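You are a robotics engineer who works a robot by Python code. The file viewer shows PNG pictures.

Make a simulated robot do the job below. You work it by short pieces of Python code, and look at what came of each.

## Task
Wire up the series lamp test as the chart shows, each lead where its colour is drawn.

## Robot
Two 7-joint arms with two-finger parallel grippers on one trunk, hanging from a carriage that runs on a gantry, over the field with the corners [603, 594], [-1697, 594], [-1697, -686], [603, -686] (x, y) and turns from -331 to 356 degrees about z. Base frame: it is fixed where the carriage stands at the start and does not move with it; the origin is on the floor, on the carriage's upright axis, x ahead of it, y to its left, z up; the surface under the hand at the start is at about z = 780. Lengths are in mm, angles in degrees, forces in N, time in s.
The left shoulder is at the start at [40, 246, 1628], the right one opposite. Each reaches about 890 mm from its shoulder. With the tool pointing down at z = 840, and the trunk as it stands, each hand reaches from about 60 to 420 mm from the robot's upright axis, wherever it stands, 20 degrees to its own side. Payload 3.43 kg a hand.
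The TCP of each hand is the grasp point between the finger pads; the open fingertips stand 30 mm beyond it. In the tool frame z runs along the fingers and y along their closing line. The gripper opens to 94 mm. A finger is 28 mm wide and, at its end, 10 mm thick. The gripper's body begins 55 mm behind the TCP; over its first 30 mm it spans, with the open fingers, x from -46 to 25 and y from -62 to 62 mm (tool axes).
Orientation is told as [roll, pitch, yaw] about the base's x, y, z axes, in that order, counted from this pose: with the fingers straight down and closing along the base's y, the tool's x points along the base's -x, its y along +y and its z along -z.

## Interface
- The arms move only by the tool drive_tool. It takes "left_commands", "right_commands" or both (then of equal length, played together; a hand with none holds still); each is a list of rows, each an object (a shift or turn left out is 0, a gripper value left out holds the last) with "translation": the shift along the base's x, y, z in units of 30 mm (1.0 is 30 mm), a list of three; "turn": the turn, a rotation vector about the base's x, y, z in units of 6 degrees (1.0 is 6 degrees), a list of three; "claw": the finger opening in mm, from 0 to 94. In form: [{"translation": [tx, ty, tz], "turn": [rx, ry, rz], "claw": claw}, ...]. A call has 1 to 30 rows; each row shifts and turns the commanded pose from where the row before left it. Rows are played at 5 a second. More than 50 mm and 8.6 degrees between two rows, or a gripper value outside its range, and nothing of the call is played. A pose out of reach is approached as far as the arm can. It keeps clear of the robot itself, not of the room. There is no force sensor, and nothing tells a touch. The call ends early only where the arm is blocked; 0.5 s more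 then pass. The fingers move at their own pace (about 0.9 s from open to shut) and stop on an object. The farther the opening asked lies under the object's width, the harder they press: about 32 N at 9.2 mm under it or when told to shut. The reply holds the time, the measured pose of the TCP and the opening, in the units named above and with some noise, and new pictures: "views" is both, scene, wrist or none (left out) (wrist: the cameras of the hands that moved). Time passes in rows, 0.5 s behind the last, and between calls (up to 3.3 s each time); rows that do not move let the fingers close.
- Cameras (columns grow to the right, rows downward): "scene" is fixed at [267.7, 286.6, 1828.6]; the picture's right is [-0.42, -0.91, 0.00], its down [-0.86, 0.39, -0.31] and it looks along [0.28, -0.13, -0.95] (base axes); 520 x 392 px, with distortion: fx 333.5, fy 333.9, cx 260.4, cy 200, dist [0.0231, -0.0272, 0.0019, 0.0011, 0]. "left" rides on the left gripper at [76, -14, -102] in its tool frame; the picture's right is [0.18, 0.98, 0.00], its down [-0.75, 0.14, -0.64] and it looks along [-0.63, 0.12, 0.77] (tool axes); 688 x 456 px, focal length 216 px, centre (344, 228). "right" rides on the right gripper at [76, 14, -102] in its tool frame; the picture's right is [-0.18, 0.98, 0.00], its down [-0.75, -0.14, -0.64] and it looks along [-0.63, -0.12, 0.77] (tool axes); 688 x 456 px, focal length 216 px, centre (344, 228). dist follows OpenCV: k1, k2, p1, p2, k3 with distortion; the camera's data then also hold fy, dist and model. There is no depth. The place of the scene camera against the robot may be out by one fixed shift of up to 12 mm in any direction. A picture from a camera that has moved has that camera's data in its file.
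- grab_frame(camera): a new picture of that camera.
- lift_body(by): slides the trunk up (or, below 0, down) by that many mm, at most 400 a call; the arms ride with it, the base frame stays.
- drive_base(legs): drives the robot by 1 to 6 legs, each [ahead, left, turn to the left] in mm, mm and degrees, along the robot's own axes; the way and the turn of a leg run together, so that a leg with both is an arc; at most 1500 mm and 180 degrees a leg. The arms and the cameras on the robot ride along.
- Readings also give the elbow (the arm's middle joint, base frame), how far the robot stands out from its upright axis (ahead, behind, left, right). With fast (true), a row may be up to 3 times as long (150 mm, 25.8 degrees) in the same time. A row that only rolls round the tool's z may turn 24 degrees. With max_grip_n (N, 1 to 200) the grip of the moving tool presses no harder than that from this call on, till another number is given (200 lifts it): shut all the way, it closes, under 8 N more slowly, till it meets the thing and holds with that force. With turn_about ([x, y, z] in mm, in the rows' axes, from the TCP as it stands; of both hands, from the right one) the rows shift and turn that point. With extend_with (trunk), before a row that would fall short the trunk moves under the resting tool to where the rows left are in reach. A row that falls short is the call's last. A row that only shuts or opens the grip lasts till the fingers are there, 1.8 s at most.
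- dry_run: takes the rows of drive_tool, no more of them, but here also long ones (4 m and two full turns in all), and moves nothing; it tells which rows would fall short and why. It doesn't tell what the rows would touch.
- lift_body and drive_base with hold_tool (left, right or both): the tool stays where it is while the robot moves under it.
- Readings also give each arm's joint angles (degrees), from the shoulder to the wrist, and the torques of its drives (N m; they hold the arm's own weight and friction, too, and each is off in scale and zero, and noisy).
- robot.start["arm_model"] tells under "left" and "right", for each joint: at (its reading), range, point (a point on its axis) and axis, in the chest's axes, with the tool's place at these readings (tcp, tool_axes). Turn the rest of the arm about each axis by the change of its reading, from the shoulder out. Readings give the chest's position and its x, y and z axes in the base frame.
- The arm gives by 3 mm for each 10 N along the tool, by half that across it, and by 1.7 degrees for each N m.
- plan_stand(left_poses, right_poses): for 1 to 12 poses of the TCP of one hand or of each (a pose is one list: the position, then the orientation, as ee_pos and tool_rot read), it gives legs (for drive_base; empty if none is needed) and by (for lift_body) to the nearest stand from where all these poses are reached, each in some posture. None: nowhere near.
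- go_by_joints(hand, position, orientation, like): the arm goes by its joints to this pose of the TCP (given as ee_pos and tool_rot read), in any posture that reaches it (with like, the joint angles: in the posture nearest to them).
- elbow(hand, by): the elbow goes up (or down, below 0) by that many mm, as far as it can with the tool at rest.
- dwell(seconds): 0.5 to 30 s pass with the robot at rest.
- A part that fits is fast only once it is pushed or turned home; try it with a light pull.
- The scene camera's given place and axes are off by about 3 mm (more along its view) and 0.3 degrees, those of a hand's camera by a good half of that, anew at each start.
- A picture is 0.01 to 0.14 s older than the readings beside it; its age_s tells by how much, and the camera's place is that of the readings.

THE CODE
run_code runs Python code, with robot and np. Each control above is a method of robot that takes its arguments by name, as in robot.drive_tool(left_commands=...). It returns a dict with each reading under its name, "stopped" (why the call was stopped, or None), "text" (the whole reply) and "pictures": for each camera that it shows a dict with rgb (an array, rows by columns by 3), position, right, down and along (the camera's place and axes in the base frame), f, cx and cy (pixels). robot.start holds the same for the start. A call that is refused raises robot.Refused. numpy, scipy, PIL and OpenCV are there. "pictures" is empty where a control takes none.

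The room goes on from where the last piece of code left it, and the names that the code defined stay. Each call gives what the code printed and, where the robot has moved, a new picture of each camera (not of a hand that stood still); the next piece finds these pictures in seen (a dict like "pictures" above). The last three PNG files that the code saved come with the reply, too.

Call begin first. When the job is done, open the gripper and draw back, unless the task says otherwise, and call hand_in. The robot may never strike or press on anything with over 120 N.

Request:
begin()

```text
The code runs in /workdir/runs/start0.
t: 0.0
left_ee_pos: [402.1, 449.2, 1182.7]
left_tool_rot: [0.0, 0.0, 0.0]
left_opening: 94.1
left_joint angles: [2.5, 8.3, 20.3, 101.8, 22.5, -108.3, -42.2]
left_joint torques: [10.29, 7.91, 1.37, 7.45, 0.06, 0.08, -0.11]
left_elbow: [84.6, 306.5, 1294.8]
right_ee_pos: [462.8, -25.8, 1142.0]
right_tool_rot: [0.1, 0.0, 0.0]
right_opening: 94.1
right_joint angles: [13.3, -6.2, -28.9, 84.1, 7.2, -98.8, 22.3]
right_joint torques: [9.61, -6.74, -0.36, 7.97, 0.14, 0.16, -0.04]
right_elbow: [143.1, -193.1, 1310.9]
trunk travel left (down, up): [-781.0, 0.0]
robot x, y, heading: [4.5, 0.6, 0.2]
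stands out: [513.0, 94.0, 511.0, 309.0]
chest position: [-0.7, 0.4, 1628.6]
chest axes: [[1.0, 0.0, 0.0], [0.0, 1.0, 0.0], [0.0, 0.0, 1.0]]
at 0 s; pictures: scene, right, left
```

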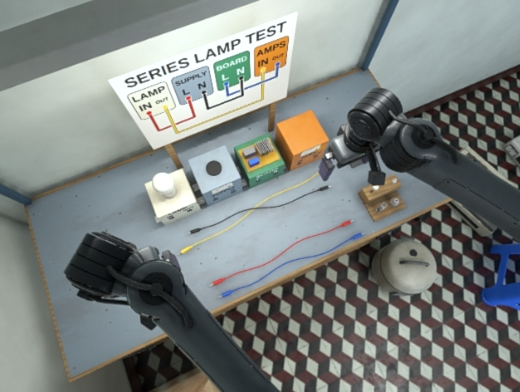

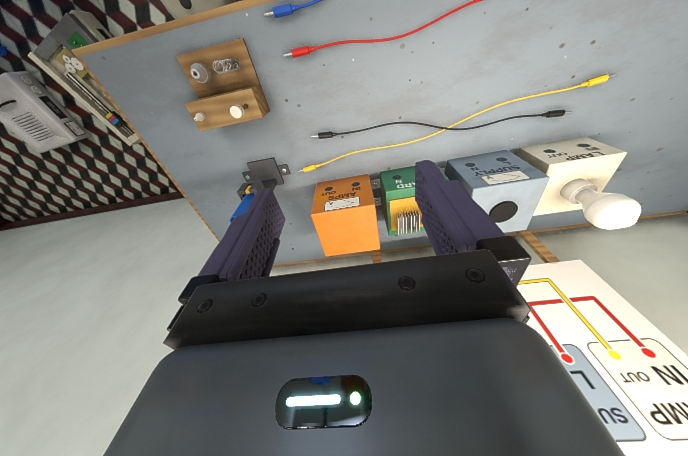

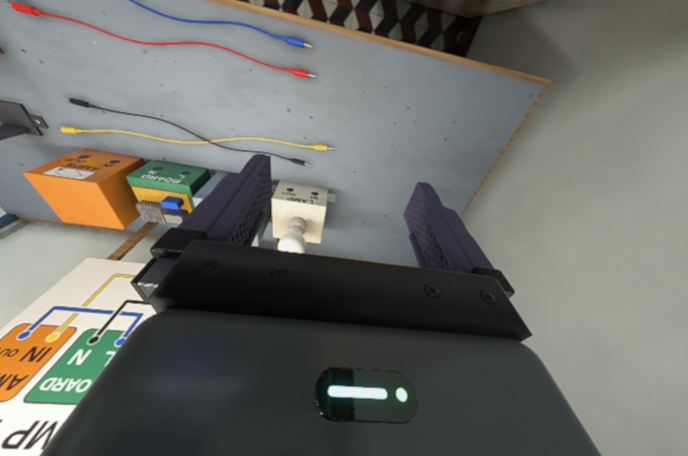

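```python
import numpy as np, cv2, json
from PIL import Image
print(robot.start.keys())
for k,v in robot.start.items():
    if k!='pictures': print(k, v)
for k,p in robot.start['pictures'].items():
    print(k,{a:b for a,b in p.items() if a!='rgb'})
def save(p,name,box=None,s=3):
    im=p['rgb'] if isinstance(p,dict) else p
    if box is not None: im=im[box[1]:box[3],box[0]:box[2]]
    im=cv2.resize(im,None,fx=s,fy=s,interpolation=cv2.INTER_CUBIC)
    Image.fromarray(im).save(name)
P=robot.start['pictures']
save(P['scene'],'a.png',(90,0,420,320),4)
save(P['right'],'b.png',(150,0,688,270),3)
```

```text
dict_keys(['stopped', 'text', 't', 'left_ee_pos', 'left_tool_rot', 'left_opening', 'left_joint angles', 'left_joint torques', 'left_elbow', 'right_ee_pos', 'right_tool_rot', 'right_opening', 'right_joint angles', 'right_joint torques', 'right_elbow', 'trunk travel left (down, up)', 'robot x, y, heading', 'stands out', 'chest position', 'chest axes', 'pictures', 'arm_model'])
stopped None
text t: 0.0
left_ee_pos: [402.1, 449.2, 1182.7]
left_tool_rot: [0.0, 0.0, 0.0]
left_opening: 94.1
left_joint angles: [2.5, 8.3, 20.3, 101.8, 22.5, -108.3, -42.2]
left_joint torques: [10.29, 7.91, 1.37, 7.45, 0.06, 0.08, -0.11]
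left_elbow: [84.6, 306.5, 1294.8]
right_ee_pos: [462.8, -25.8, 1142.0]
right_tool_rot: [0.1, 0.0, 0.0]
right_opening: 94.1
right_joint angles: [13.3, -6.2, -28.9, 84.1, 7.2, -98.8, 22.3]
right_joint torques: [9.61, -6.74, -0.36, 7.97, 0.14, 0.16, -0.04]
right_elbow: [143.1, -193.1, 1310.9]
trunk travel left (down, up): [-781.0, 0.0]
robot x, y, heading: [4.5, 0.6, 0.2]
stands out: [513.0, 94.0, 511.0, 309.0]
chest position: [-0.7, 0.4, 1628.6]
chest axes: [[1.0, 0.0, 0.0], [0.0, 1.0, 0.0], [0.0, 0.0, 1.0]]
t 0.0
left_ee_pos [402.1, 449.2, 1182.7]
left_tool_rot [0.0, 0.0, 0.0]
left_opening 94.1
left_joint angles [2.5, 8.3, 20.3, 101.8, 22.5, -108.3, -42.2]
left_joint torques [10.29, 7.91, 1.37, 7.45, 0.06, 0.08, -0.11]
left_elbow [84.6, 306.5, 1294.8]
right_ee_pos [462.8, -25.8, 1142.0]
right_tool_rot [0.1, 0.0, 0.0]
right_opening 94.1
right_joint angles [13.3, -6.2, -28.9, 84.1, 7.2, -98.8, 22.3]
right_joint torques [9.61, -6.74, -0.36, 7.97, 0.14, 0.16, -0.04]
right_elbow [143.1, -193.1, 1310.9]
trunk travel left (down, up) [-781.0, 0.0]
robot x, y, heading [4.5, 0.6, 0.2]
stands out [513.0, 94.0, 511.0, 309.0]
chest position [-0.7, 0.4, 1628.6]
chest axes [[1.0, 0.0, 0.0], [0.0, 1.0, 0.0], [0.0, 0.0, 1.0]]
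arm_model {'left': {'at': [2.45, 8.26, 20.25, 101.79, 22.47, -108.29, -42.18], 'range': [[-66.0, 170.0], [-23.0, 147.0], [-147.0, 147.0], [2.0, 144.0], [-84.0, 84.0], [-115.0, 115.0], [-172.0, 172.0]], 'point': [[40.0, 173.2, 0.0], [40.0, 246.2, 0.0], [44.3, 260.8, -100.5], [83.6, 305.6, -332.1], [347.5, 398.8, -279.7], [402.5, 448.6, -255.2], [402.5, 448.6, -310.2]], 'axis': [[0.0, -1.0, 0.0], [0.9991, 0.0, 0.0428], [-0.0424, -0.1437, 0.9887], [0.3516, -0.9284, -0.1199], [-0.2326, -0.2107, 0.9495], [0.6715, -0.741, 0.0], [0.0, 0.0, 1.0]], 'slides': [False, False, False, False, False, False, False], 'tcp': [402.5, 448.6, -445.2], 'tool_axes': [[-1.0, 0.0, 0.0], [0.0, 1.0, 0.0], [0.0, 0.0, -1.0]]}, 'right': {'at': [13.26, -6.17, -28.87, 84.15, 7.19, -98.78, 22.34], 'range': [[-66.0, 170.0], [-23.0, 147.0], [-147.0, 147.0], [2.0, 144.0], [-84.0, 84.0], [-115.0, 115.0], [-172.0, 172.0]], 'point': [[40.0, -173.2, 0.0], [40.0, -246.2, 0.0], [63.2, -235.2, -98.3], [143.6, -194.7, -320.0], [391.2, -54.7, -308.0], [462.6, -25.3, -296.1], [462.6, -25.3, -351.1]], 'axis': [[0.0, -1.0, 0.0], [-0.9733, 0.0, -0.2294], [0.2281, 0.1075, -0.9677], [0.4916, -0.8706, 0.0191], [0.1412, 0.058, -0.9883], [0.3801, -0.9249, 0.0], [0.0, 0.0, -1.0]], 'slides': [False, False, False, False, False, False, False], 'tcp': [462.6, -25.3, -486.1], 'tool_axes': [[-1.0, 0.0, 0.0], [0.0, 1.0, 0.0], [0.0, 0.0, -1.0]]}}
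scene {'position': array([ 267.7,  286.6, 1828.6]), 'right': array([-0.4153, -0.9097,  0.    ]), 'down': array([-0.8644,  0.3946, -0.3115]), 'along': array([ 0.2834, -0.1294, -0.9502]), 'f': 333.5, 'cx': 260.4, 'cy': 200.0, 'fy': 333.9, 'dist': array([ 0.0231, -0.0272,  0.0019,  0.0011,  0.    ]), 'model': 'radial', 'age_s': 0.042}
right {'position': array([ 385.8,  -11.4, 1244.9]), 'right': array([1.852e-01, 9.827e-01, 8.000e-04]), 'down': array([ 0.7535, -0.1425,  0.6418]), 'along': array([ 0.6309, -0.1183, -0.7668]), 'f': 216.2, 'cx': 344.0, 'cy': 228.0, 'age_s': 0.021}
left {'position': array([ 325.4,  433.5, 1283.7]), 'right': array([-1.843e-01,  9.829e-01, -9.000e-04]), 'down': array([0.7528, 0.1418, 0.6428]), 'along': array([ 0.6319,  0.1178, -0.7661]), 'f': 216.2, 'cx': 344.0, 'cy': 228.0, 'age_s': 0.025}
at 0 s; pictures: a.png, b.png
```

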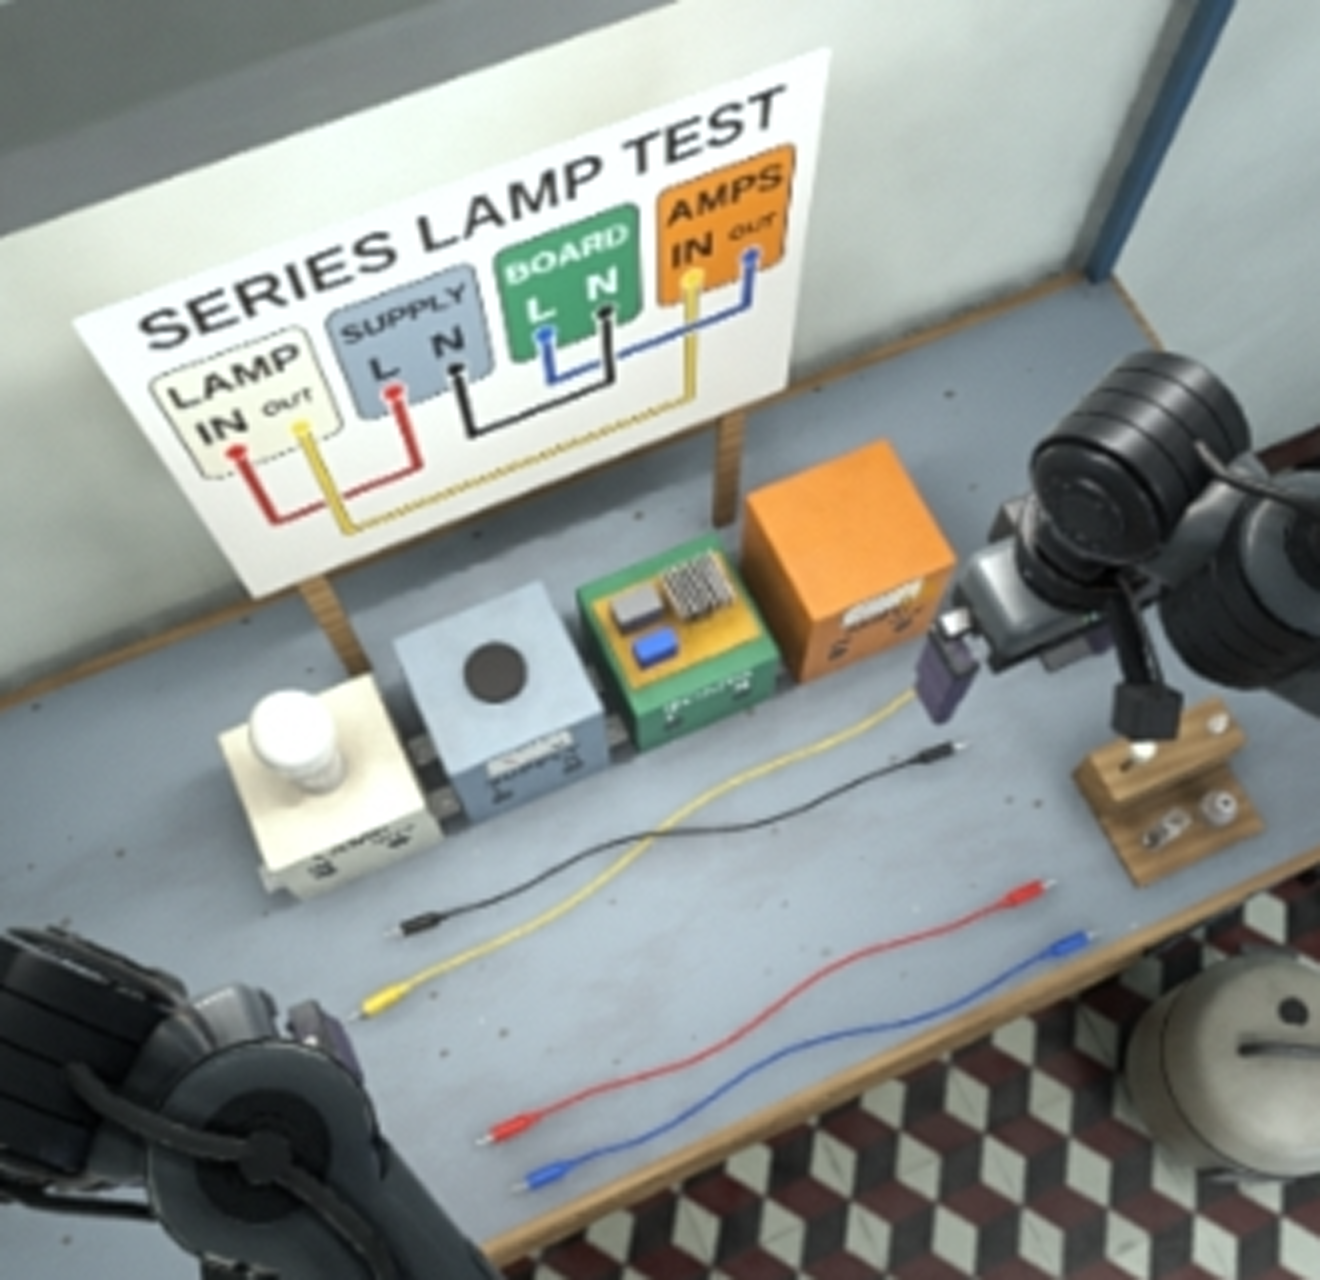

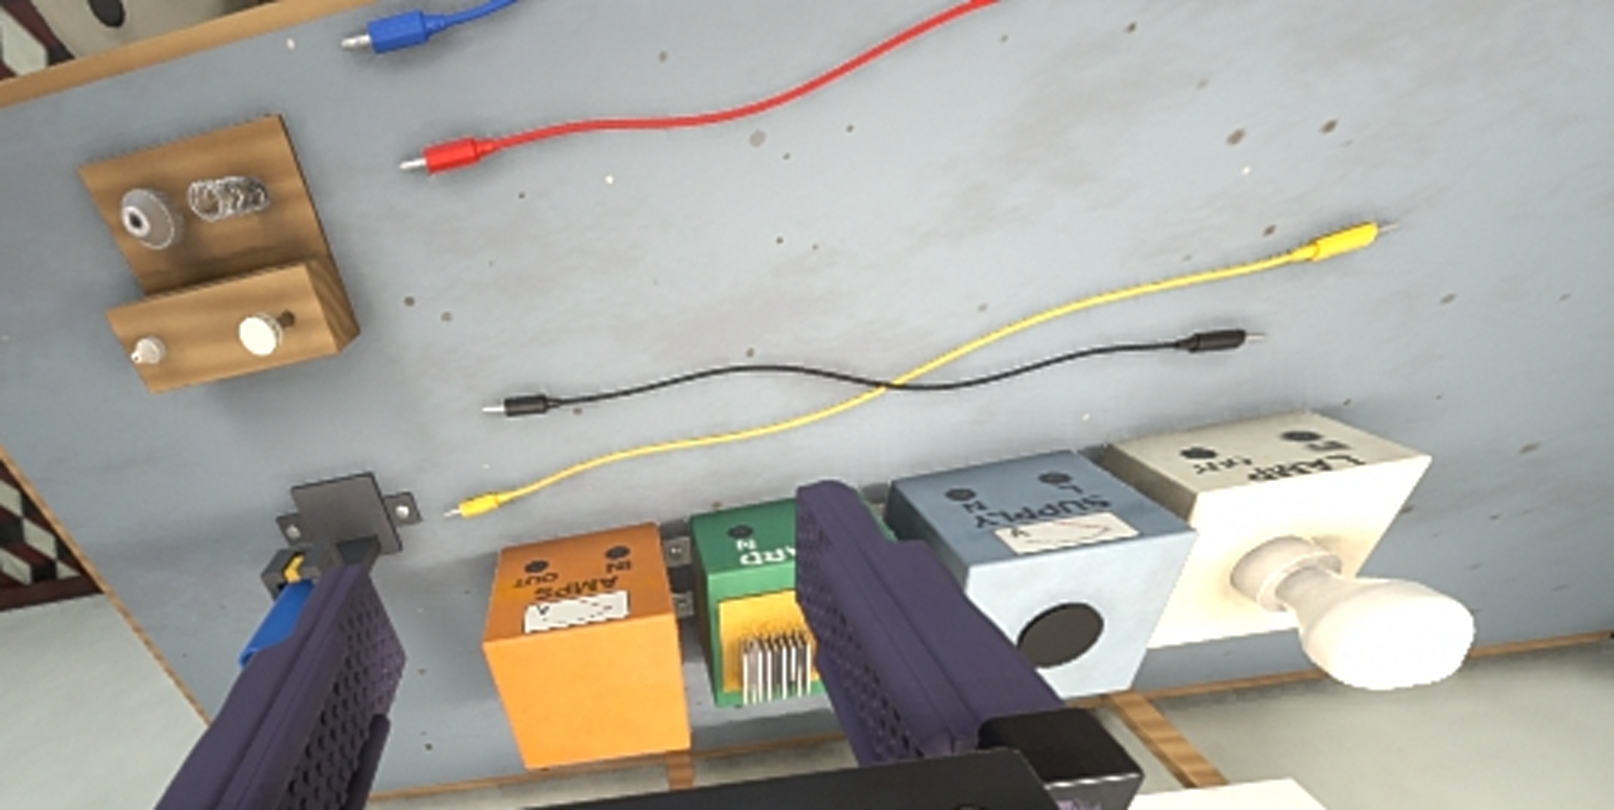

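```python
from scipy.spatial.transform import Rotation as Rot
def ray(p,u,v):
    if 'dist' in p:
        K=np.array([[p['f'],0,p['cx']],[0,p['fy'],p['cy']],[0,0,1]])
        x,y=cv2.undistortPoints(np.array([[[u,v]]],float),K,np.array(p['dist']))[0,0]
    else:
        x=(u-p['cx'])/p['f']; y=(v-p['cy'])/p['f']
    d=np.array(p['along'])+x*np.array(p['right'])+y*np.array(p['down'])
    return np.array(p['position'],float), d/np.linalg.norm(d)
def onz(p,u,v,z):
    o,d=ray(p,u,v); return o+d*(z-o[2])/d[2]
def proj(p,X):
    X=np.array(X,float)-p['position']
    x=X@p['right']/(X@p['along']); y=X@p['down']/(X@p['along'])
    if 'dist' in p:
        k1,k2,p1,p2,k3=p['dist']; r2=x*x+y*y; k=1+k1*r2+k2*r2*r2+k3*r2**3
        x,y=x*k+2*p1*x*y+p2*(r2+2*x*x), y*k+p1*(r2+2*y*y)+2*p2*x*y
        return np.array([p['cx']+p['f']*x,p['cy']+p['fy']*y])
    return np.array([p['cx']+p['f']*x,p['cy']+p['f']*y])
def tri(obs):
    A=np.zeros((3,3));b=np.zeros(3);R=[]
    for p,u,v in obs:
        o,d=ray(p,u,v);M=np.eye(3)-np.outer(d,d);A+=M;b+=M@o;R.append((o,M))
    X=np.linalg.solve(A,b)
    return X,[round(float(np.linalg.norm(M@(X-o))),2) for o,M in R]
np.set_printoptions(precision=2,suppress=True)
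S=P['scene'];Rr=P['right'];L=P['left']
def sa(u,v): return (S,90+u/4,v/4)
def rb(u,v): return (Rr,150+u/3,v/3)
for n,o in dict(redR=[sa(1025,893),rb(452,155)],blueR=[sa(1070,943),rb(398,32)],blkR=[sa(935,753),rb(527,405)],blkL=[sa(420,924),rb(1220,340),(L,298,161)],yelL=[sa(383,1000),rb(1345,240),(L,320,147)],
   redL=[sa(510,1130),(L,300,72)],blueL=[sa(545,1175),(L,296,41)],yelR=[rb(480,505),(L,68,129)],
   lampIN=[sa(322,872),rb(1298,436),(L,314,193)],lampOUT=[sa(398,840),rb(1197,453),(L,290,190)],supL=[sa(503,797),rb(1055,478)],supN=[sa(572,768),rb(960,494)],
   brdN=[sa(745,692),rb(740,532),(L,156,169)],ampIN=[sa(838,655),rb(618,552),(L,111,163)],ampOUT=[sa(905,625),rb(538,566),(L,82,160)],
   ampTopFR=[sa(955,562),rb(484,642)],ampTopFL=[sa(805,622),rb(675,615)],lampTopFL=[sa(272,868),rb(1430,457)],bulb=[sa(293,733),rb(1390,632)],chartBL=[sa(255,597),(L,0,0)][:1]+[rb(1290,782)]).items():
    print(n,*tri(o))
save(L,'a.png',(0,0,400,270),4)
```

```text
redR [385.39 -75.99 793.66] [8.45, 8.45]
blueR [336.   -83.5  810.32] [7.84, 7.84]
blkR [536.62 -82.06 728.04] [6.39, 6.39]
blkL [558.93 370.37 788.71] [12.62, 2.5, 10.55]
yelL [514.53 417.98 790.42] [12.24, 3.08, 9.62]
redL [377.72 367.75 850.46] [7.83, 7.83]
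blueL [339.69 358.32 850.04] [7.43, 7.43]
yelR [ 570.3  -122.81  794.34] [3.2, 3.2]
lampIN [620.8  420.29 817.93] [13.89, 3.57, 11.8]
lampOUT [620.77 359.42 819.21] [12.05, 4.13, 9.23]
supL [629.08 278.77 807.3 ] [5.23, 5.23]
supN [631.17 218.23 802.27] [4.69, 4.69]
brdN [618.14  60.22 826.11] [11.73, 3.81, 8.31]
ampIN [614.71 -23.95 832.95] [12.51, 5.59, 7.31]
ampOUT [616.86 -83.6  832.44] [10.48, 6.16, 4.96]
ampTopFR [ 651.23 -133.91  856.42] [1.28, 1.28]
ampTopFL [648.63   5.28 865.91] [0.82, 0.82]
lampTopFL [627.08 456.83 864.63] [6.54, 6.54]
bulb [684.77 397.3  946.58] [5.32, 5.32]
chartBL [791.44 385.08 960.75] [2.53, 2.53]
at 0 s; pictures: a.png
```

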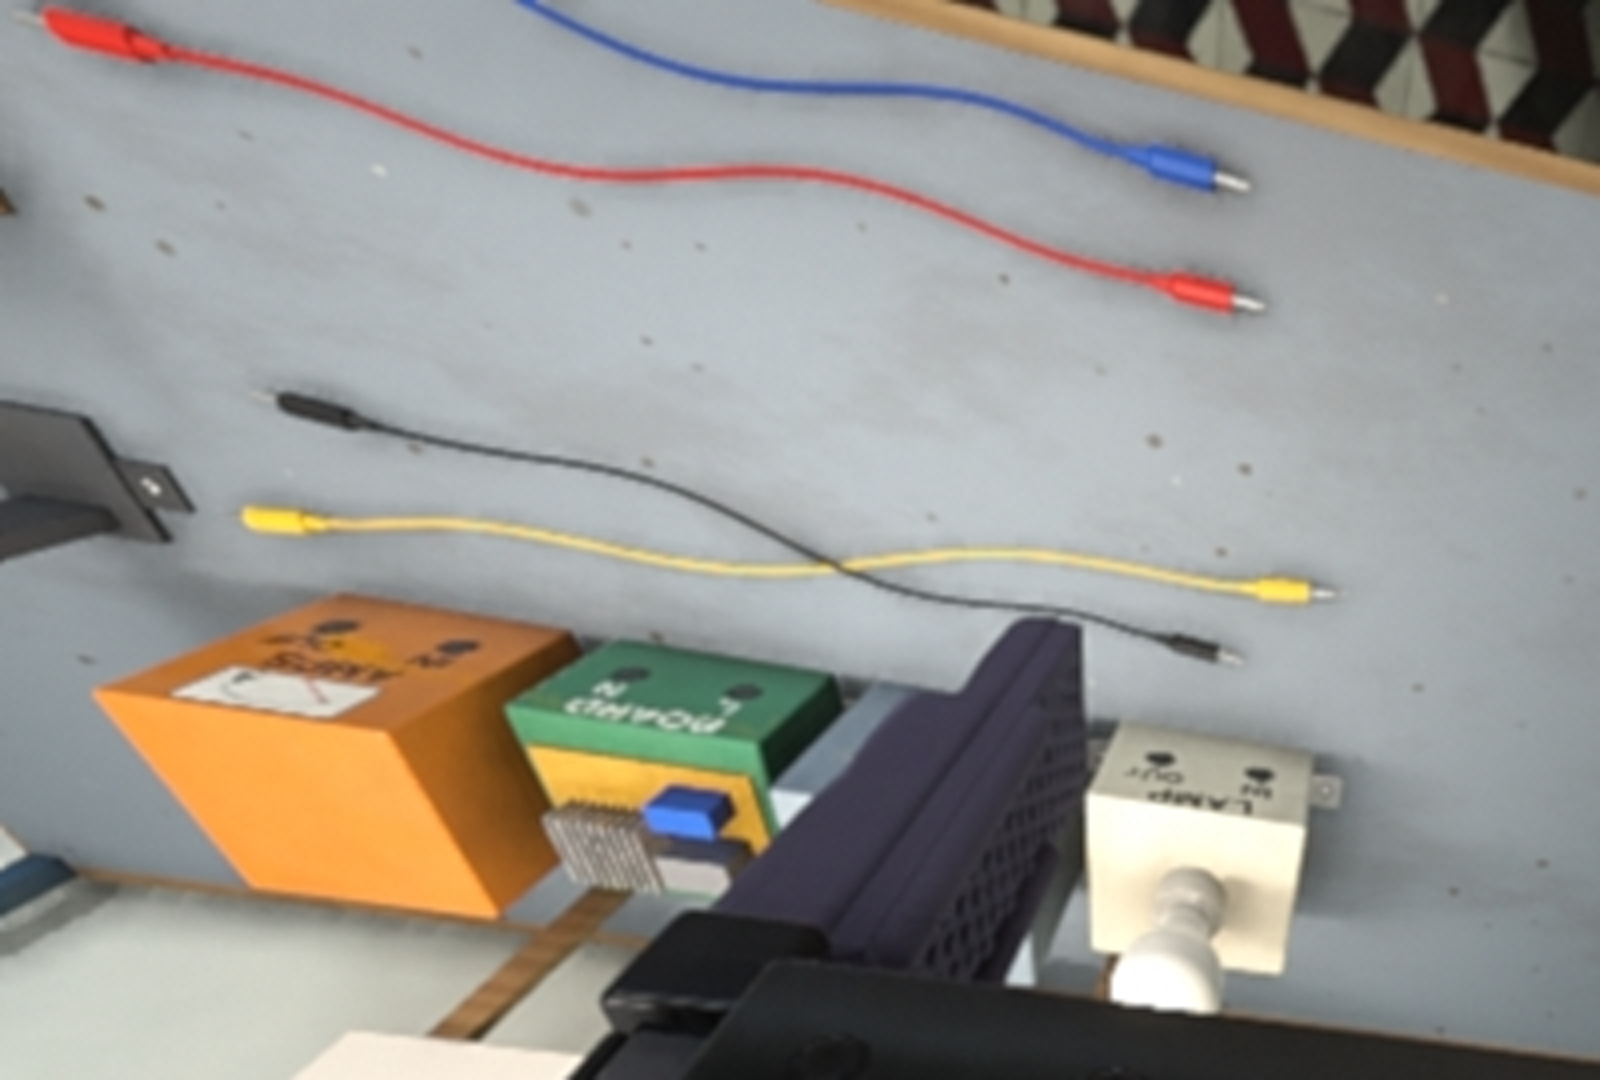

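```python
R0=np.diag([-1.,1,-1])
def Rof(rpy): return Rot.from_euler('xyz',rpy,degrees=True).as_matrix()@R0
def rpyof(R): return Rot.from_matrix(R@R0).as_euler('xyz',degrees=True)
last={'r':robot.start}
def upd(r):
    last['r']=r
    if r.get('stopped'): print('STOPPED',r['stopped'])
    return r
def pose(h,r=None):
    r=r or last['r']; return np.array(r[h+'_ee_pos'],float),Rof(r[h+'_tool_rot'])
def rows_to(p0,Ra,p1,Rb,step=30,ang=6,claw=None):
    d=np.array(p1,float)-p0; rv=Rot.from_matrix(Rb@Ra.T).as_rotvec(degrees=True)
    n=int(max(1,np.ceil(np.linalg.norm(d)/step),np.ceil(np.linalg.norm(rv)/ang)))
    row={'translation':(d/n/30).tolist(),'turn':(rv/n/6).tolist()}
    if claw is not None: row['claw']=float(claw)
    return [dict(row) for _ in range(n)]
def play(h,rows,**kw):
    for i in range(0,len(rows),30):
        r=upd(robot.drive_tool(**{h+'_commands':rows[i:i+30]},**kw))
        if r['stopped']: break
    return r
def st(h=None):
    r=last['r']
    for k in ([h] if h else ['left','right']):
        print(k,r[k+'_ee_pos'],r[k+'_tool_rot'],'open',r[k+'_opening'],'q',r[k+'_joint angles'],'elb',r[k+'_elbow'])
def go(h,p,rpy=None,step=30,ang=6,claw=None,quiet=False,**kw):
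    p0,Ra=pose(h); Rb=Ra if rpy is None else Rof(rpy)
    r=play(h,rows_to(p0,Ra,p,Rb,step,ang,claw),**kw)
    if not quiet: st(h)
    return r
def dry(h,p,rpy):
    p0,Ra=pose(h); r=robot.dry_run(**{h+'_commands':rows_to(p0,Ra,p,Rof(rpy),45,8)[:30]}); print(r['text'])
def grab(c):
    r=robot.grab_frame(camera=c)
    if 'left_ee_pos' in r: last['r']=r
    p=r['pictures'][c]; p['read']={k:v for k,v in r.items() if k not in('pictures','text')}
    return p
for n,o in dict(blkL=[rb(1220,340),(L,298,161)],yelL=[rb(1345,240),(L,320,147)],redR=[rb(452,155),(L,22,8)],blkR=[rb(527,405),(L,79,102)],lampIN=[rb(1298,436),(L,314.7,193.7)],lampOUT=[rb(1197,453),(L,290,190)],brdN=[rb(740,532),(L,157.5,168.5)],ampIN=[rb(618,552),(L,114,162)],ampOUT=[rb(538,566),(L,84,157)],
  aTFR=[rb(484,642),(L,23.5,173.5)],aTFL=[rb(675,615),(L,96,182)],lTFL=[rb(1430,457),(L,326,206)],aBFR=[rb(500,550),(L,86,149)]).items(): print(n,*tri(o))
r=upd(robot.lift_body(by=-180)); st()
r=grab('right'); print(r['read'].keys())
```

```text
blkL [551.42 364.77 792.91] [3.08, 3.08]
yelL [507.87 412.07 794.34] [2.33, 2.33]
redR [376.22 -81.39 793.16] [2.32, 2.32]
blkR [509.57 -72.65 790.98] [2.82, 2.82]
lampIN [612.29 413.45 823.21] [1.49, 1.49]
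lampOUT [612.14 353.65 824.07] [1.19, 1.19]
brdN [611.68  58.91 825.66] [2.16, 2.16]
ampIN [610.82 -27.63 827.81] [1.51, 1.51]
ampOUT [610.98 -86.5  827.52] [1.89, 1.89]
aTFR [ 612.44 -117.06  912.97] [0.71, 0.71]
aTFL [611.1    3.37 912.6 ] [3.67, 3.67]
lTFL [611.67 444.36 871.98] [3.05, 3.05]
aBFR [ 615.62 -120.61  783.76] [1.62, 1.62]
left [402.8, 448.9, 1003.6] [0.0, 0.0, 0.0] open 94.1 q [2.5, 8.3, 20.2, 101.8, 22.6, -108.3, -42.3] elb [87.3, 306.9, 1117.3]
right [462.3, -26.2, 962.7] [0.1, 0.0, 0.0] open 94.1 q [13.3, -6.1, -29.1, 84.1, 7.9, -98.8, 21.8] elb [145.3, -196.6, 1129.1]
dict_keys(['stopped', 'taken'])
at 3 s; pictures: scene, right, left
```

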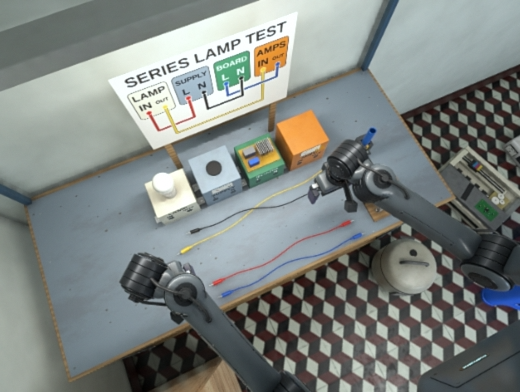

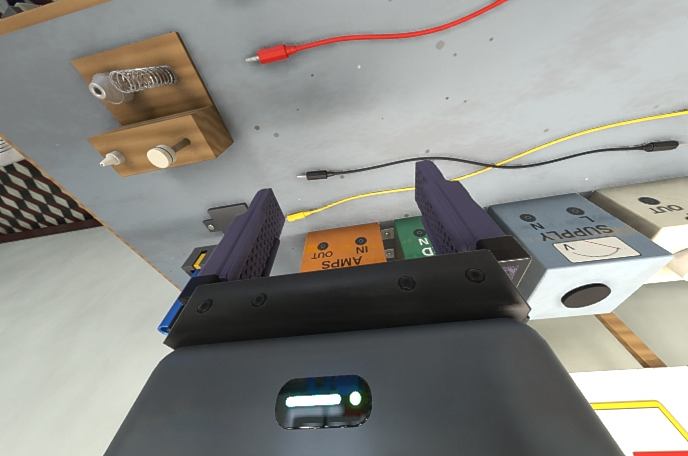

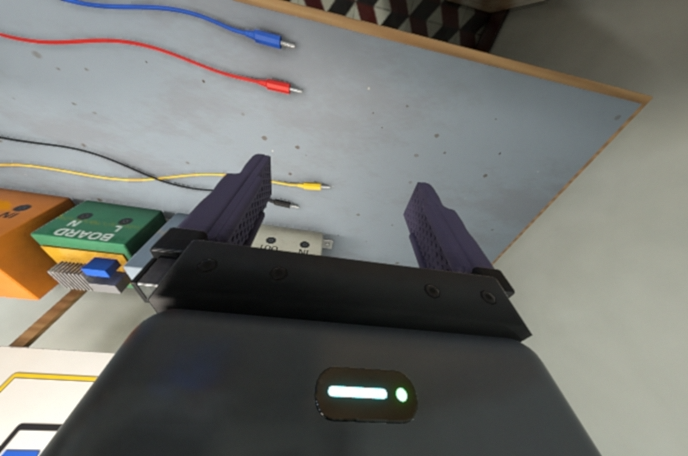

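```python
def grab(c):
    r=robot.grab_frame(camera=c); return r['pictures'][c]
def overlay(p,pts,name,box=None,s=4,cols=None):
    im=p['rgb']; box=box or (0,0,im.shape[1],im.shape[0])
    box=[int(b) for b in box]
    box=[max(0,box[0]),max(0,box[1]),min(im.shape[1],box[2]),min(im.shape[0],box[3])]
    im=cv2.resize(im[box[1]:box[3],box[0]:box[2]],None,fx=s,fy=s,interpolation=cv2.INTER_CUBIC).copy()
    for i,X in enumerate(pts):
        u,v=proj(p,X) if len(X)==3 else X
        c=(int(round((u-box[0]+.5)*s-.5)),int(round((v-box[1]+.5)*s-.5)))
        cv2.drawMarker(im,c,(0,255,0) if cols is None else cols[i],cv2.MARKER_CROSS,9,1)
    # ticks
    stp=10 if s>=5 else 20 if s>=3 else 50
    for u in range((box[0]//stp+1)*stp,box[2],stp):
        x=int((u-box[0]+.5)*s); cv2.line(im,(x,0),(x,8),(255,0,255),1); cv2.putText(im,str(u),(x-12,20),0,.38,(255,0,255),1)
    for v in range((box[1]//stp+1)*stp,box[3],stp):
        y=int((v-box[1]+.5)*s); cv2.line(im,(0,y),(8,y),(255,0,255),1); cv2.putText(im,str(v),(10,y+4),0,.38,(255,0,255),1)
    if name: Image.fromarray(im).save(name)
    return im
p=seen['right']; t,Rt=pose('right')
pts=[t+Rt@np.array([x,y,z]) for x in(-14,0,14) for y in(-47,47) for z in(30,20,0,-30)]
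overlay(p,pts,'a.png',(200,140,520,300),5)
V=[('right',P['right']),('left',P['left']),('right',seen['right']),('left',seen['left'])]
```

```text
at 3 s; pictures: a.png
```

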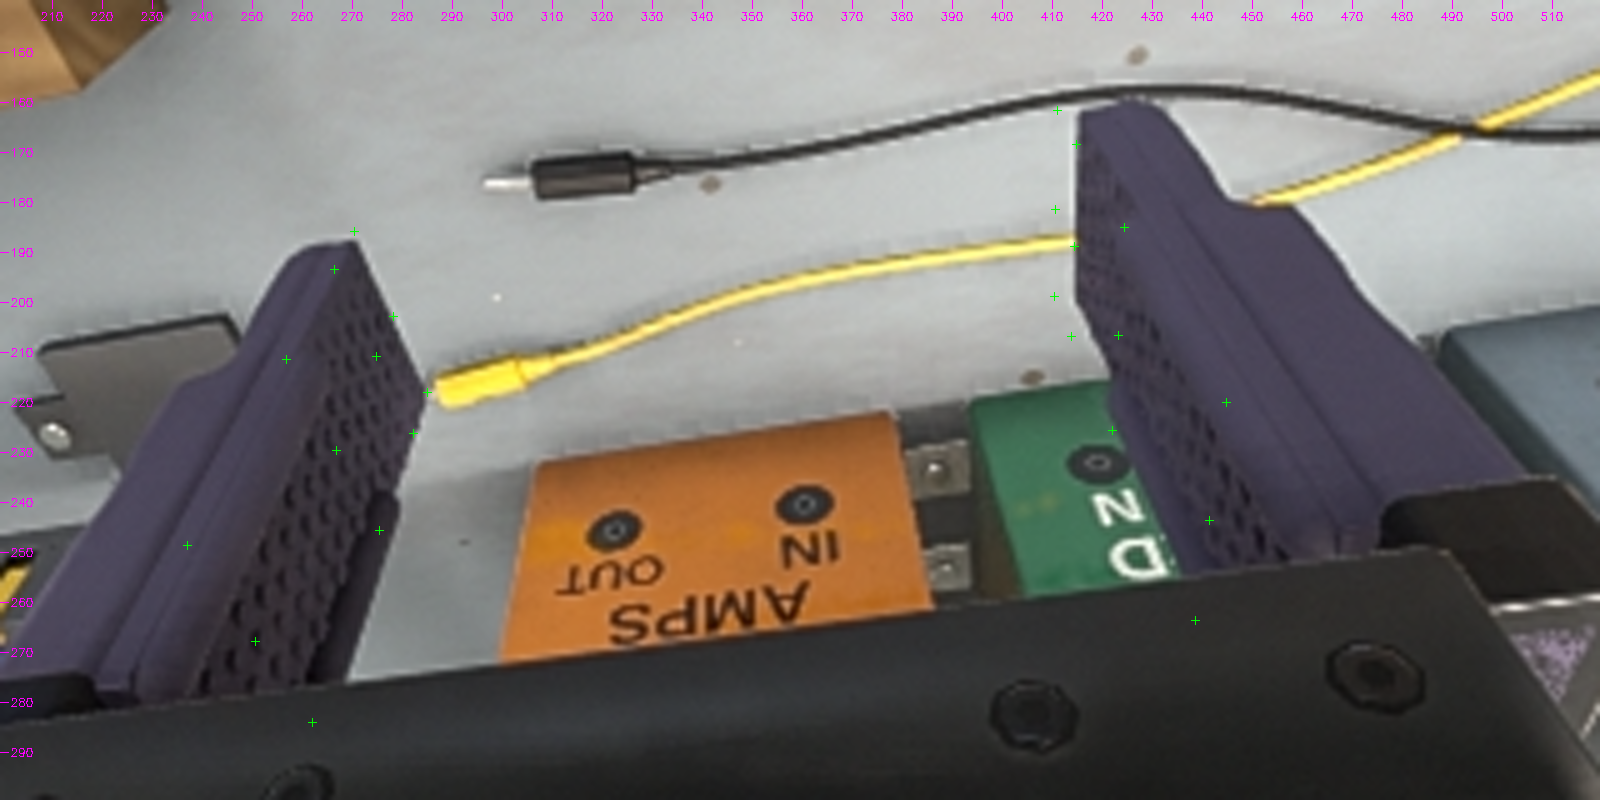

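```python
go('right',[380,-120,1020],[0,0,0]); go('left',[330,300,1020],[0,0,0])
r=upd(robot.drive_base(legs=[[110,150,0]])); print(r['text'])
```

```text
right [379.3, -119.9, 1019.7] [0.2, -0.1, 0.0] open 94.1 q [-3.0, 0.3, -19.5, 114.1, -2.0, -111.1, 21.3] elb [51.4, -235.2, 1110.1]
left [390.6, 422.9, 1004.7] [0.0, 0.0, 0.0] open 94.1 q [-1.1, 13.3, 10.4, 105.0, 40.0, -110.9, -48.4] elb [63.8, 331.4, 1115.5]
t: 7.8
left_ee_pos: [499.5, 573.3, 1005.3]
left_tool_rot: [0.0, 0.0, -0.1]
left_opening: 94.1
left_joint angles: [-1.1, 13.3, 10.4, 105.0, 39.9, -110.9, -48.5]
left_joint torques: [9.68, 7.74, 2.45, 7.12, 0.08, 0.1, -0.13]
left_elbow: [171.7, 479.5, 1118.7]
right_ee_pos: [488.8, 29.3, 1018.7]
right_tool_rot: [0.1, 0.0, -0.1]
right_opening: 94.1
right_joint angles: [-2.9, 0.3, -19.5, 114.0, -2.0, -111.1, 21.3]
right_joint torques: [5.6, -3.55, -0.27, 7.96, 0.13, 0.2, -0.12]
right_elbow: [159.8, -88.4, 1106.9]
trunk travel left (down, up): [-601.0, 180.0]
robot x, y, heading: [107.6, 150.6, 0.0]
stands out: [445.0, 94.0, 486.0, 308.0]
chest position: [107.6, 150.1, 1448.8]
chest axes: [[1.0, -0.0015, -0.0001], [0.0015, 1.0, -0.0002], [0.0001, 0.0002, 1.0]]
at 8 s; pictures: scene, right, left
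```

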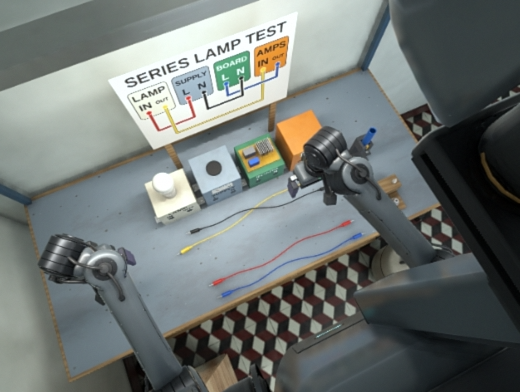

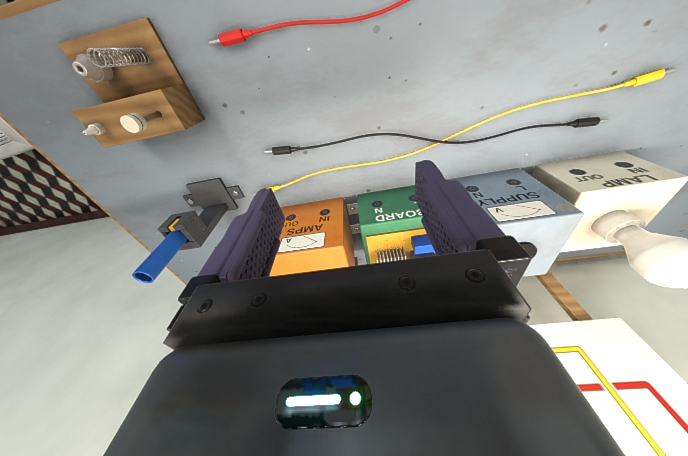

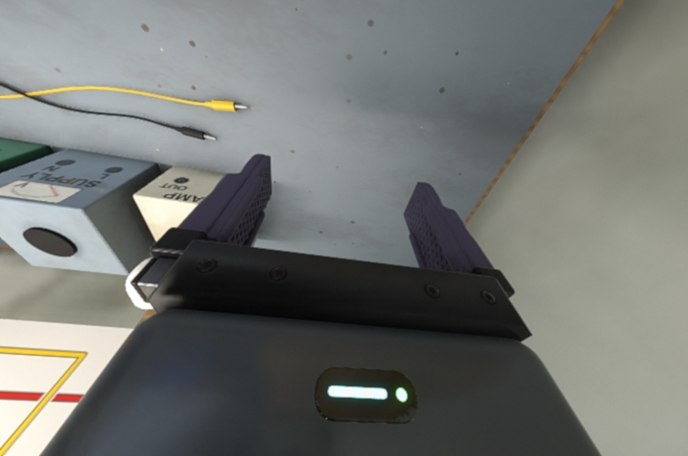

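```python
def go(h,p,rpy=None,step=30,ang=6,claw=None,quiet=False,**kw):
    p0,Ra=pose(h); Rb=Ra if rpy is None else Rof(rpy)
    r=play(h,rows_to(p0,Ra,p,Rb,step,ang,claw),**kw)
    p1,R1=pose(h)
    e=np.linalg.norm(p1-np.array(p)); ea=np.degrees(Rot.from_matrix(R1@Rb.T).magnitude())
    r['ok']=not(e>4 or ea>2 or r['stopped'])
    if not r['ok']:
        print('SHORT',round(e,1),round(ea,1)); print([l for l in r['text'].split('\n') if not l.startswith(('left_','right_','chest','stands','robot x','trunk travel'))])
    if not quiet: st(h)
    return r
def shot(h):
    r=upd(robot.drive_tool(**{h+'_commands':[{}]},views='wrist'))
    p=r['pictures'][h]; p['h']=h; p['tcp'],p['R']=pose(h); return p
CV=[]
r=go('right',[480,20,890],[0,-25,0]); CV.append(shot('right')); print(last['r']['text'])
overlay(CV[-1],[],'a.png',None,2)
```

```text
right [479.9, 20.7, 890.0] [-0.3, -24.9, 0.0] open 94.1 q [-4.3, 26.4, -46.3, 105.2, 12.2, -66.6, 40.3] elb [144.3, -227.9, 1135.5]
t: 9.6
left_ee_pos: [498.4, 575.1, 1005.5]
left_tool_rot: [0.0, 0.0, -0.1]
left_opening: 94.1
left_joint angles: [-1.1, 13.3, 10.4, 105.0, 39.9, -110.9, -48.5]
left_joint torques: [9.63, 7.36, 2.47, 7.0, 0.06, 0.04, -0.11]
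left_elbow: [175.0, 477.4, 1119.0]
right_ee_pos: [479.9, 20.7, 889.9]
right_tool_rot: [-0.3, -24.9, 0.0]
right_opening: 94.1
right_joint angles: [-4.3, 26.4, -46.2, 105.2, 12.1, -66.6, 40.3]
right_joint torques: [3.78, -0.11, 2.77, 7.89, 0.41, 0.36, -0.09]
right_elbow: [144.6, -226.2, 1135.6]
right joints allow a turn about the tool's z of: [110.0, -340.0]
trunk travel left (down, up): [-601.0, 180.0]
robot x, y, heading: [107.8, 150.9, 0.0]
stands out: [445.0, 94.0, 486.0, 456.0]
chest position: [107.9, 150.4, 1448.8]
chest axes: [[1.0, -0.0015, 0.0], [0.0015, 1.0, 0.0], [0.0, 0.0, 1.0]]
at 10 s; pictures: scene, right, a.png
```

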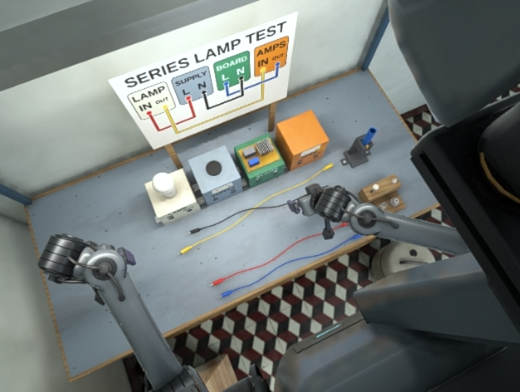

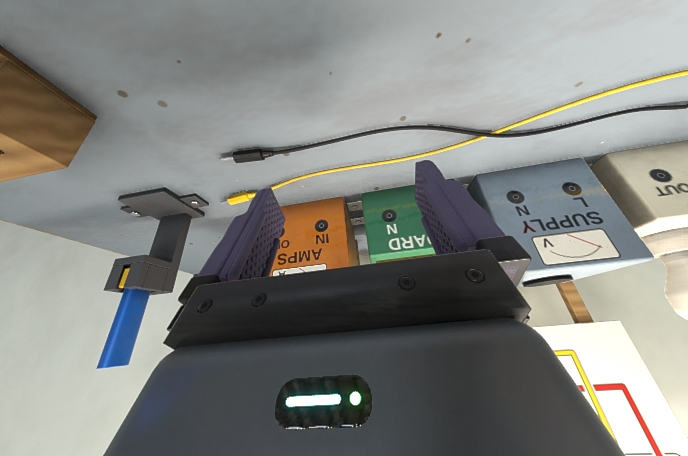

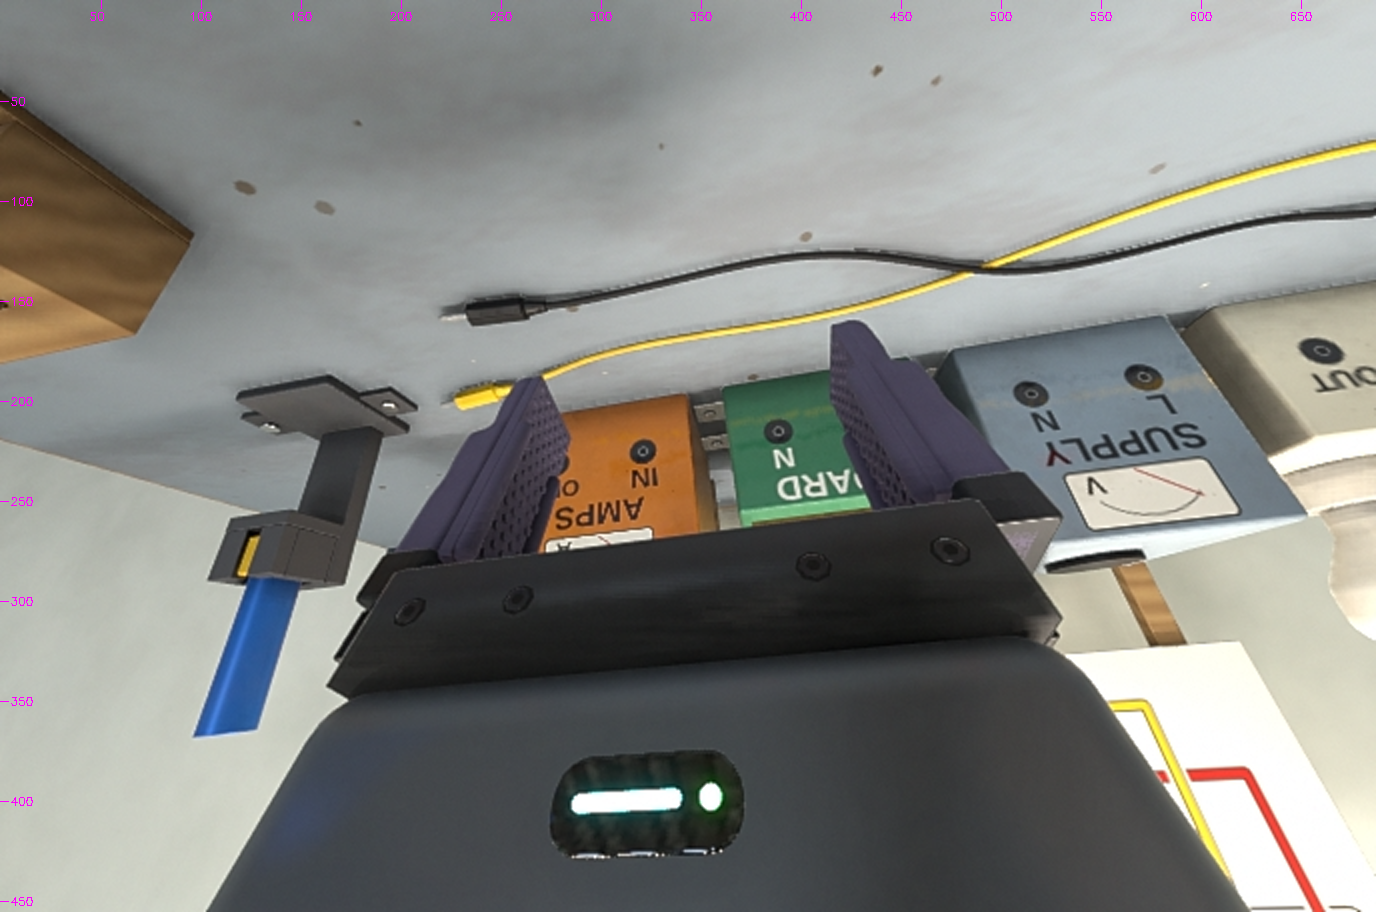

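```python
for p,o in [([545,-50,870],[0,-22,0]),([520,0,900],[0,-25,-40]),([545,90,870],[0,-22,0]),([510,60,905],[0,-45,0]),([520,130,900],[0,-22,45]),([545,240,870],[0,-22,0]),([490,200,930],[0,-5,-25]),([450,120,930],[15,-25,0])]:
    r=go('right',p,o)
    if not r['ok']: break
    CV.append(shot('right'))
ims=[c['rgb'] for c in CV]
while len(ims)<9: ims.append(ims[0]*0)
Image.fromarray(np.vstack([np.hstack([i[:330] for i in ims[k*3:k*3+3]]) for k in range(3)])).save('a.png')
```

```text
right [543.6, -49.6, 870.2] [0.3, -22.0, 0.0] open 94.1 q [-4.8, 18.7, -22.1, 95.0, -12.5, -62.6, 39.1] elb [153.8, -191.2, 1120.0]
right [519.8, -1.6, 899.8] [0.2, -25.2, -40.1] open 94.1 q [11.3, 23.0, -59.9, 95.3, 37.3, -83.9, 62.5] elb [226.3, -207.9, 1133.5]
right [546.3, 90.3, 870.5] [0.0, -21.7, 0.1] open 94.1 q [6.9, 12.0, -46.3, 86.9, 6.8, -68.0, 40.9] elb [211.0, -143.0, 1116.7]
right [509.1, 60.4, 904.4] [0.2, -45.5, 0.0] open 94.1 q [13.1, 28.0, -79.3, 97.9, 49.4, -53.7, 36.0] elb [225.4, -231.1, 1144.3]
right [520.4, 129.3, 900.2] [0.1, -21.9, 45.1] open 94.1 q [14.7, 18.6, -47.0, 91.2, -42.4, -56.9, 46.7] elb [252.2, -183.5, 1136.2]
right [544.9, 239.1, 869.6] [-0.4, -21.7, 0.3] open 94.1 q [22.3, -2.2, -65.2, 67.1, 1.4, -69.5, 63.5] elb [288.1, -54.4, 1139.0]
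right [490.3, 199.8, 928.4] [0.2, -5.1, -25.0] open 94.1 q [9.6, -2.9, -47.8, 86.0, 5.1, -93.0, 67.5] elb [224.6, -54.8, 1119.9]
right [451.2, 120.3, 930.4] [15.2, -24.7, -0.3] open 94.1 q [-2.5, 24.6, -49.7, 110.9, -5.5, -63.1, 58.5] elb [155.8, -214.6, 1127.9]
at 26 s; pictures: scene, right
```

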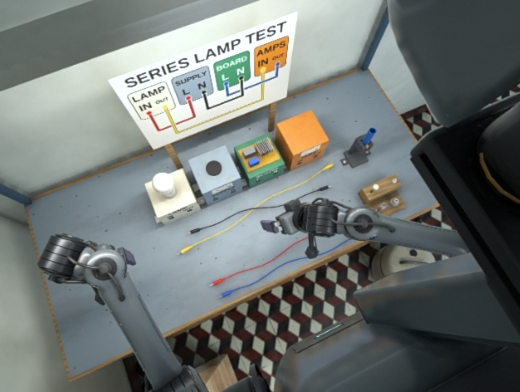

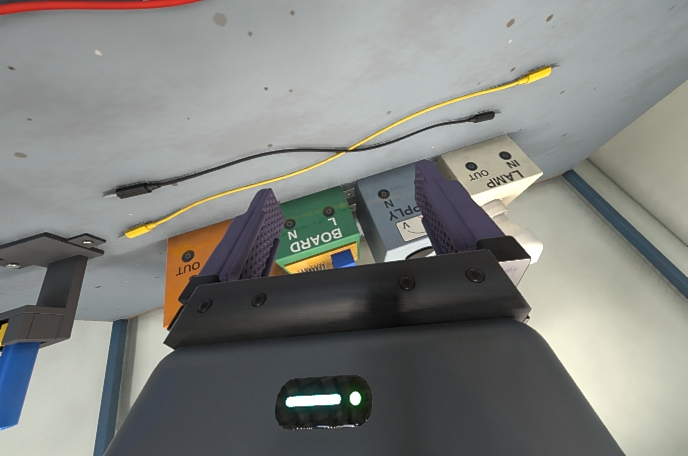

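```python
go('right',[450,-30,960],[0,-15,0])
for p,o in [([480,450,930],[0,-22,0]),([545,385,870],[0,-22,0]),([520,330,900],[0,-25,40]),([545,245,870],[0,-22,0]),([510,300,905],[0,-45,0]),([520,260,900],[0,-22,-40]),([490,300,930],[0,-5,25]),([450,330,930],[-15,-25,0])]:
    r=go('left',p,o)
    if not r['ok']: break
    CV.append(shot('left'))
SK={'lampIN':[612,413.5,824],'lampOUT':[612,353.6,824],'supL':[612,272,825],'supN':[612,212,825],'brdL':[612,119,826],'brdN':[612,59,826],'ampIN':[611,-27.6,827],'ampOUT':[611,-87,827]}
def rect(p,C,ax1,ax2,half1,half2,s):
    a=np.arange(-half1*s,half1*s+1)/s; b=np.arange(-half2*s,half2*s+1)/s
    X=np.array(C,float)+a[None,:,None]*np.array(ax1)+b[:,None,None]*np.array(ax2)-p['position']
    z=X@p['along']; u=p['cx']+p['f']*(X@p['right'])/z; v=p['cy']+p['f']*(X@p['down'])/z
    u[z<=0]=-100
    return cv2.remap(p['rgb'],u.astype(np.float32),v.astype(np.float32),cv2.INTER_CUBIC)
im=np.vstack([np.hstack([rect(c,SK[k],[0,-1,0],[0,0,-1],20,20,2) for c in CV]) for k in SK])
Image.fromarray(im).save('a.png'); print(im.shape)
```

```text
right [448.8, -31.2, 959.2] [0.4, -15.0, 0.2] open 94.1 q [-18.5, 10.1, -9.0, 119.8, -37.0, -83.8, 49.6] elb [72.6, -153.6, 1120.8]
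SHORT 41.6 6.7
['t: 29.0', "left hand out of reach, approached as far as the arm can: row 4 (row 4: the arm would meet the robot's body; short by 14.0 mm and 2.0 degrees)", "left joints allow a turn about the tool's z of: [270.0, -10.0]"]
left [485.7, 485.5, 950.9] [0.2, -15.3, -0.1] open 94.1 q [-9.6, -11.3, 14.3, 112.3, 41.3, -83.9, -58.9] elb [121.4, 337.3, 1112.6]
(648, 729, 3)
at 29 s; pictures: scene, right, left, a.png
```

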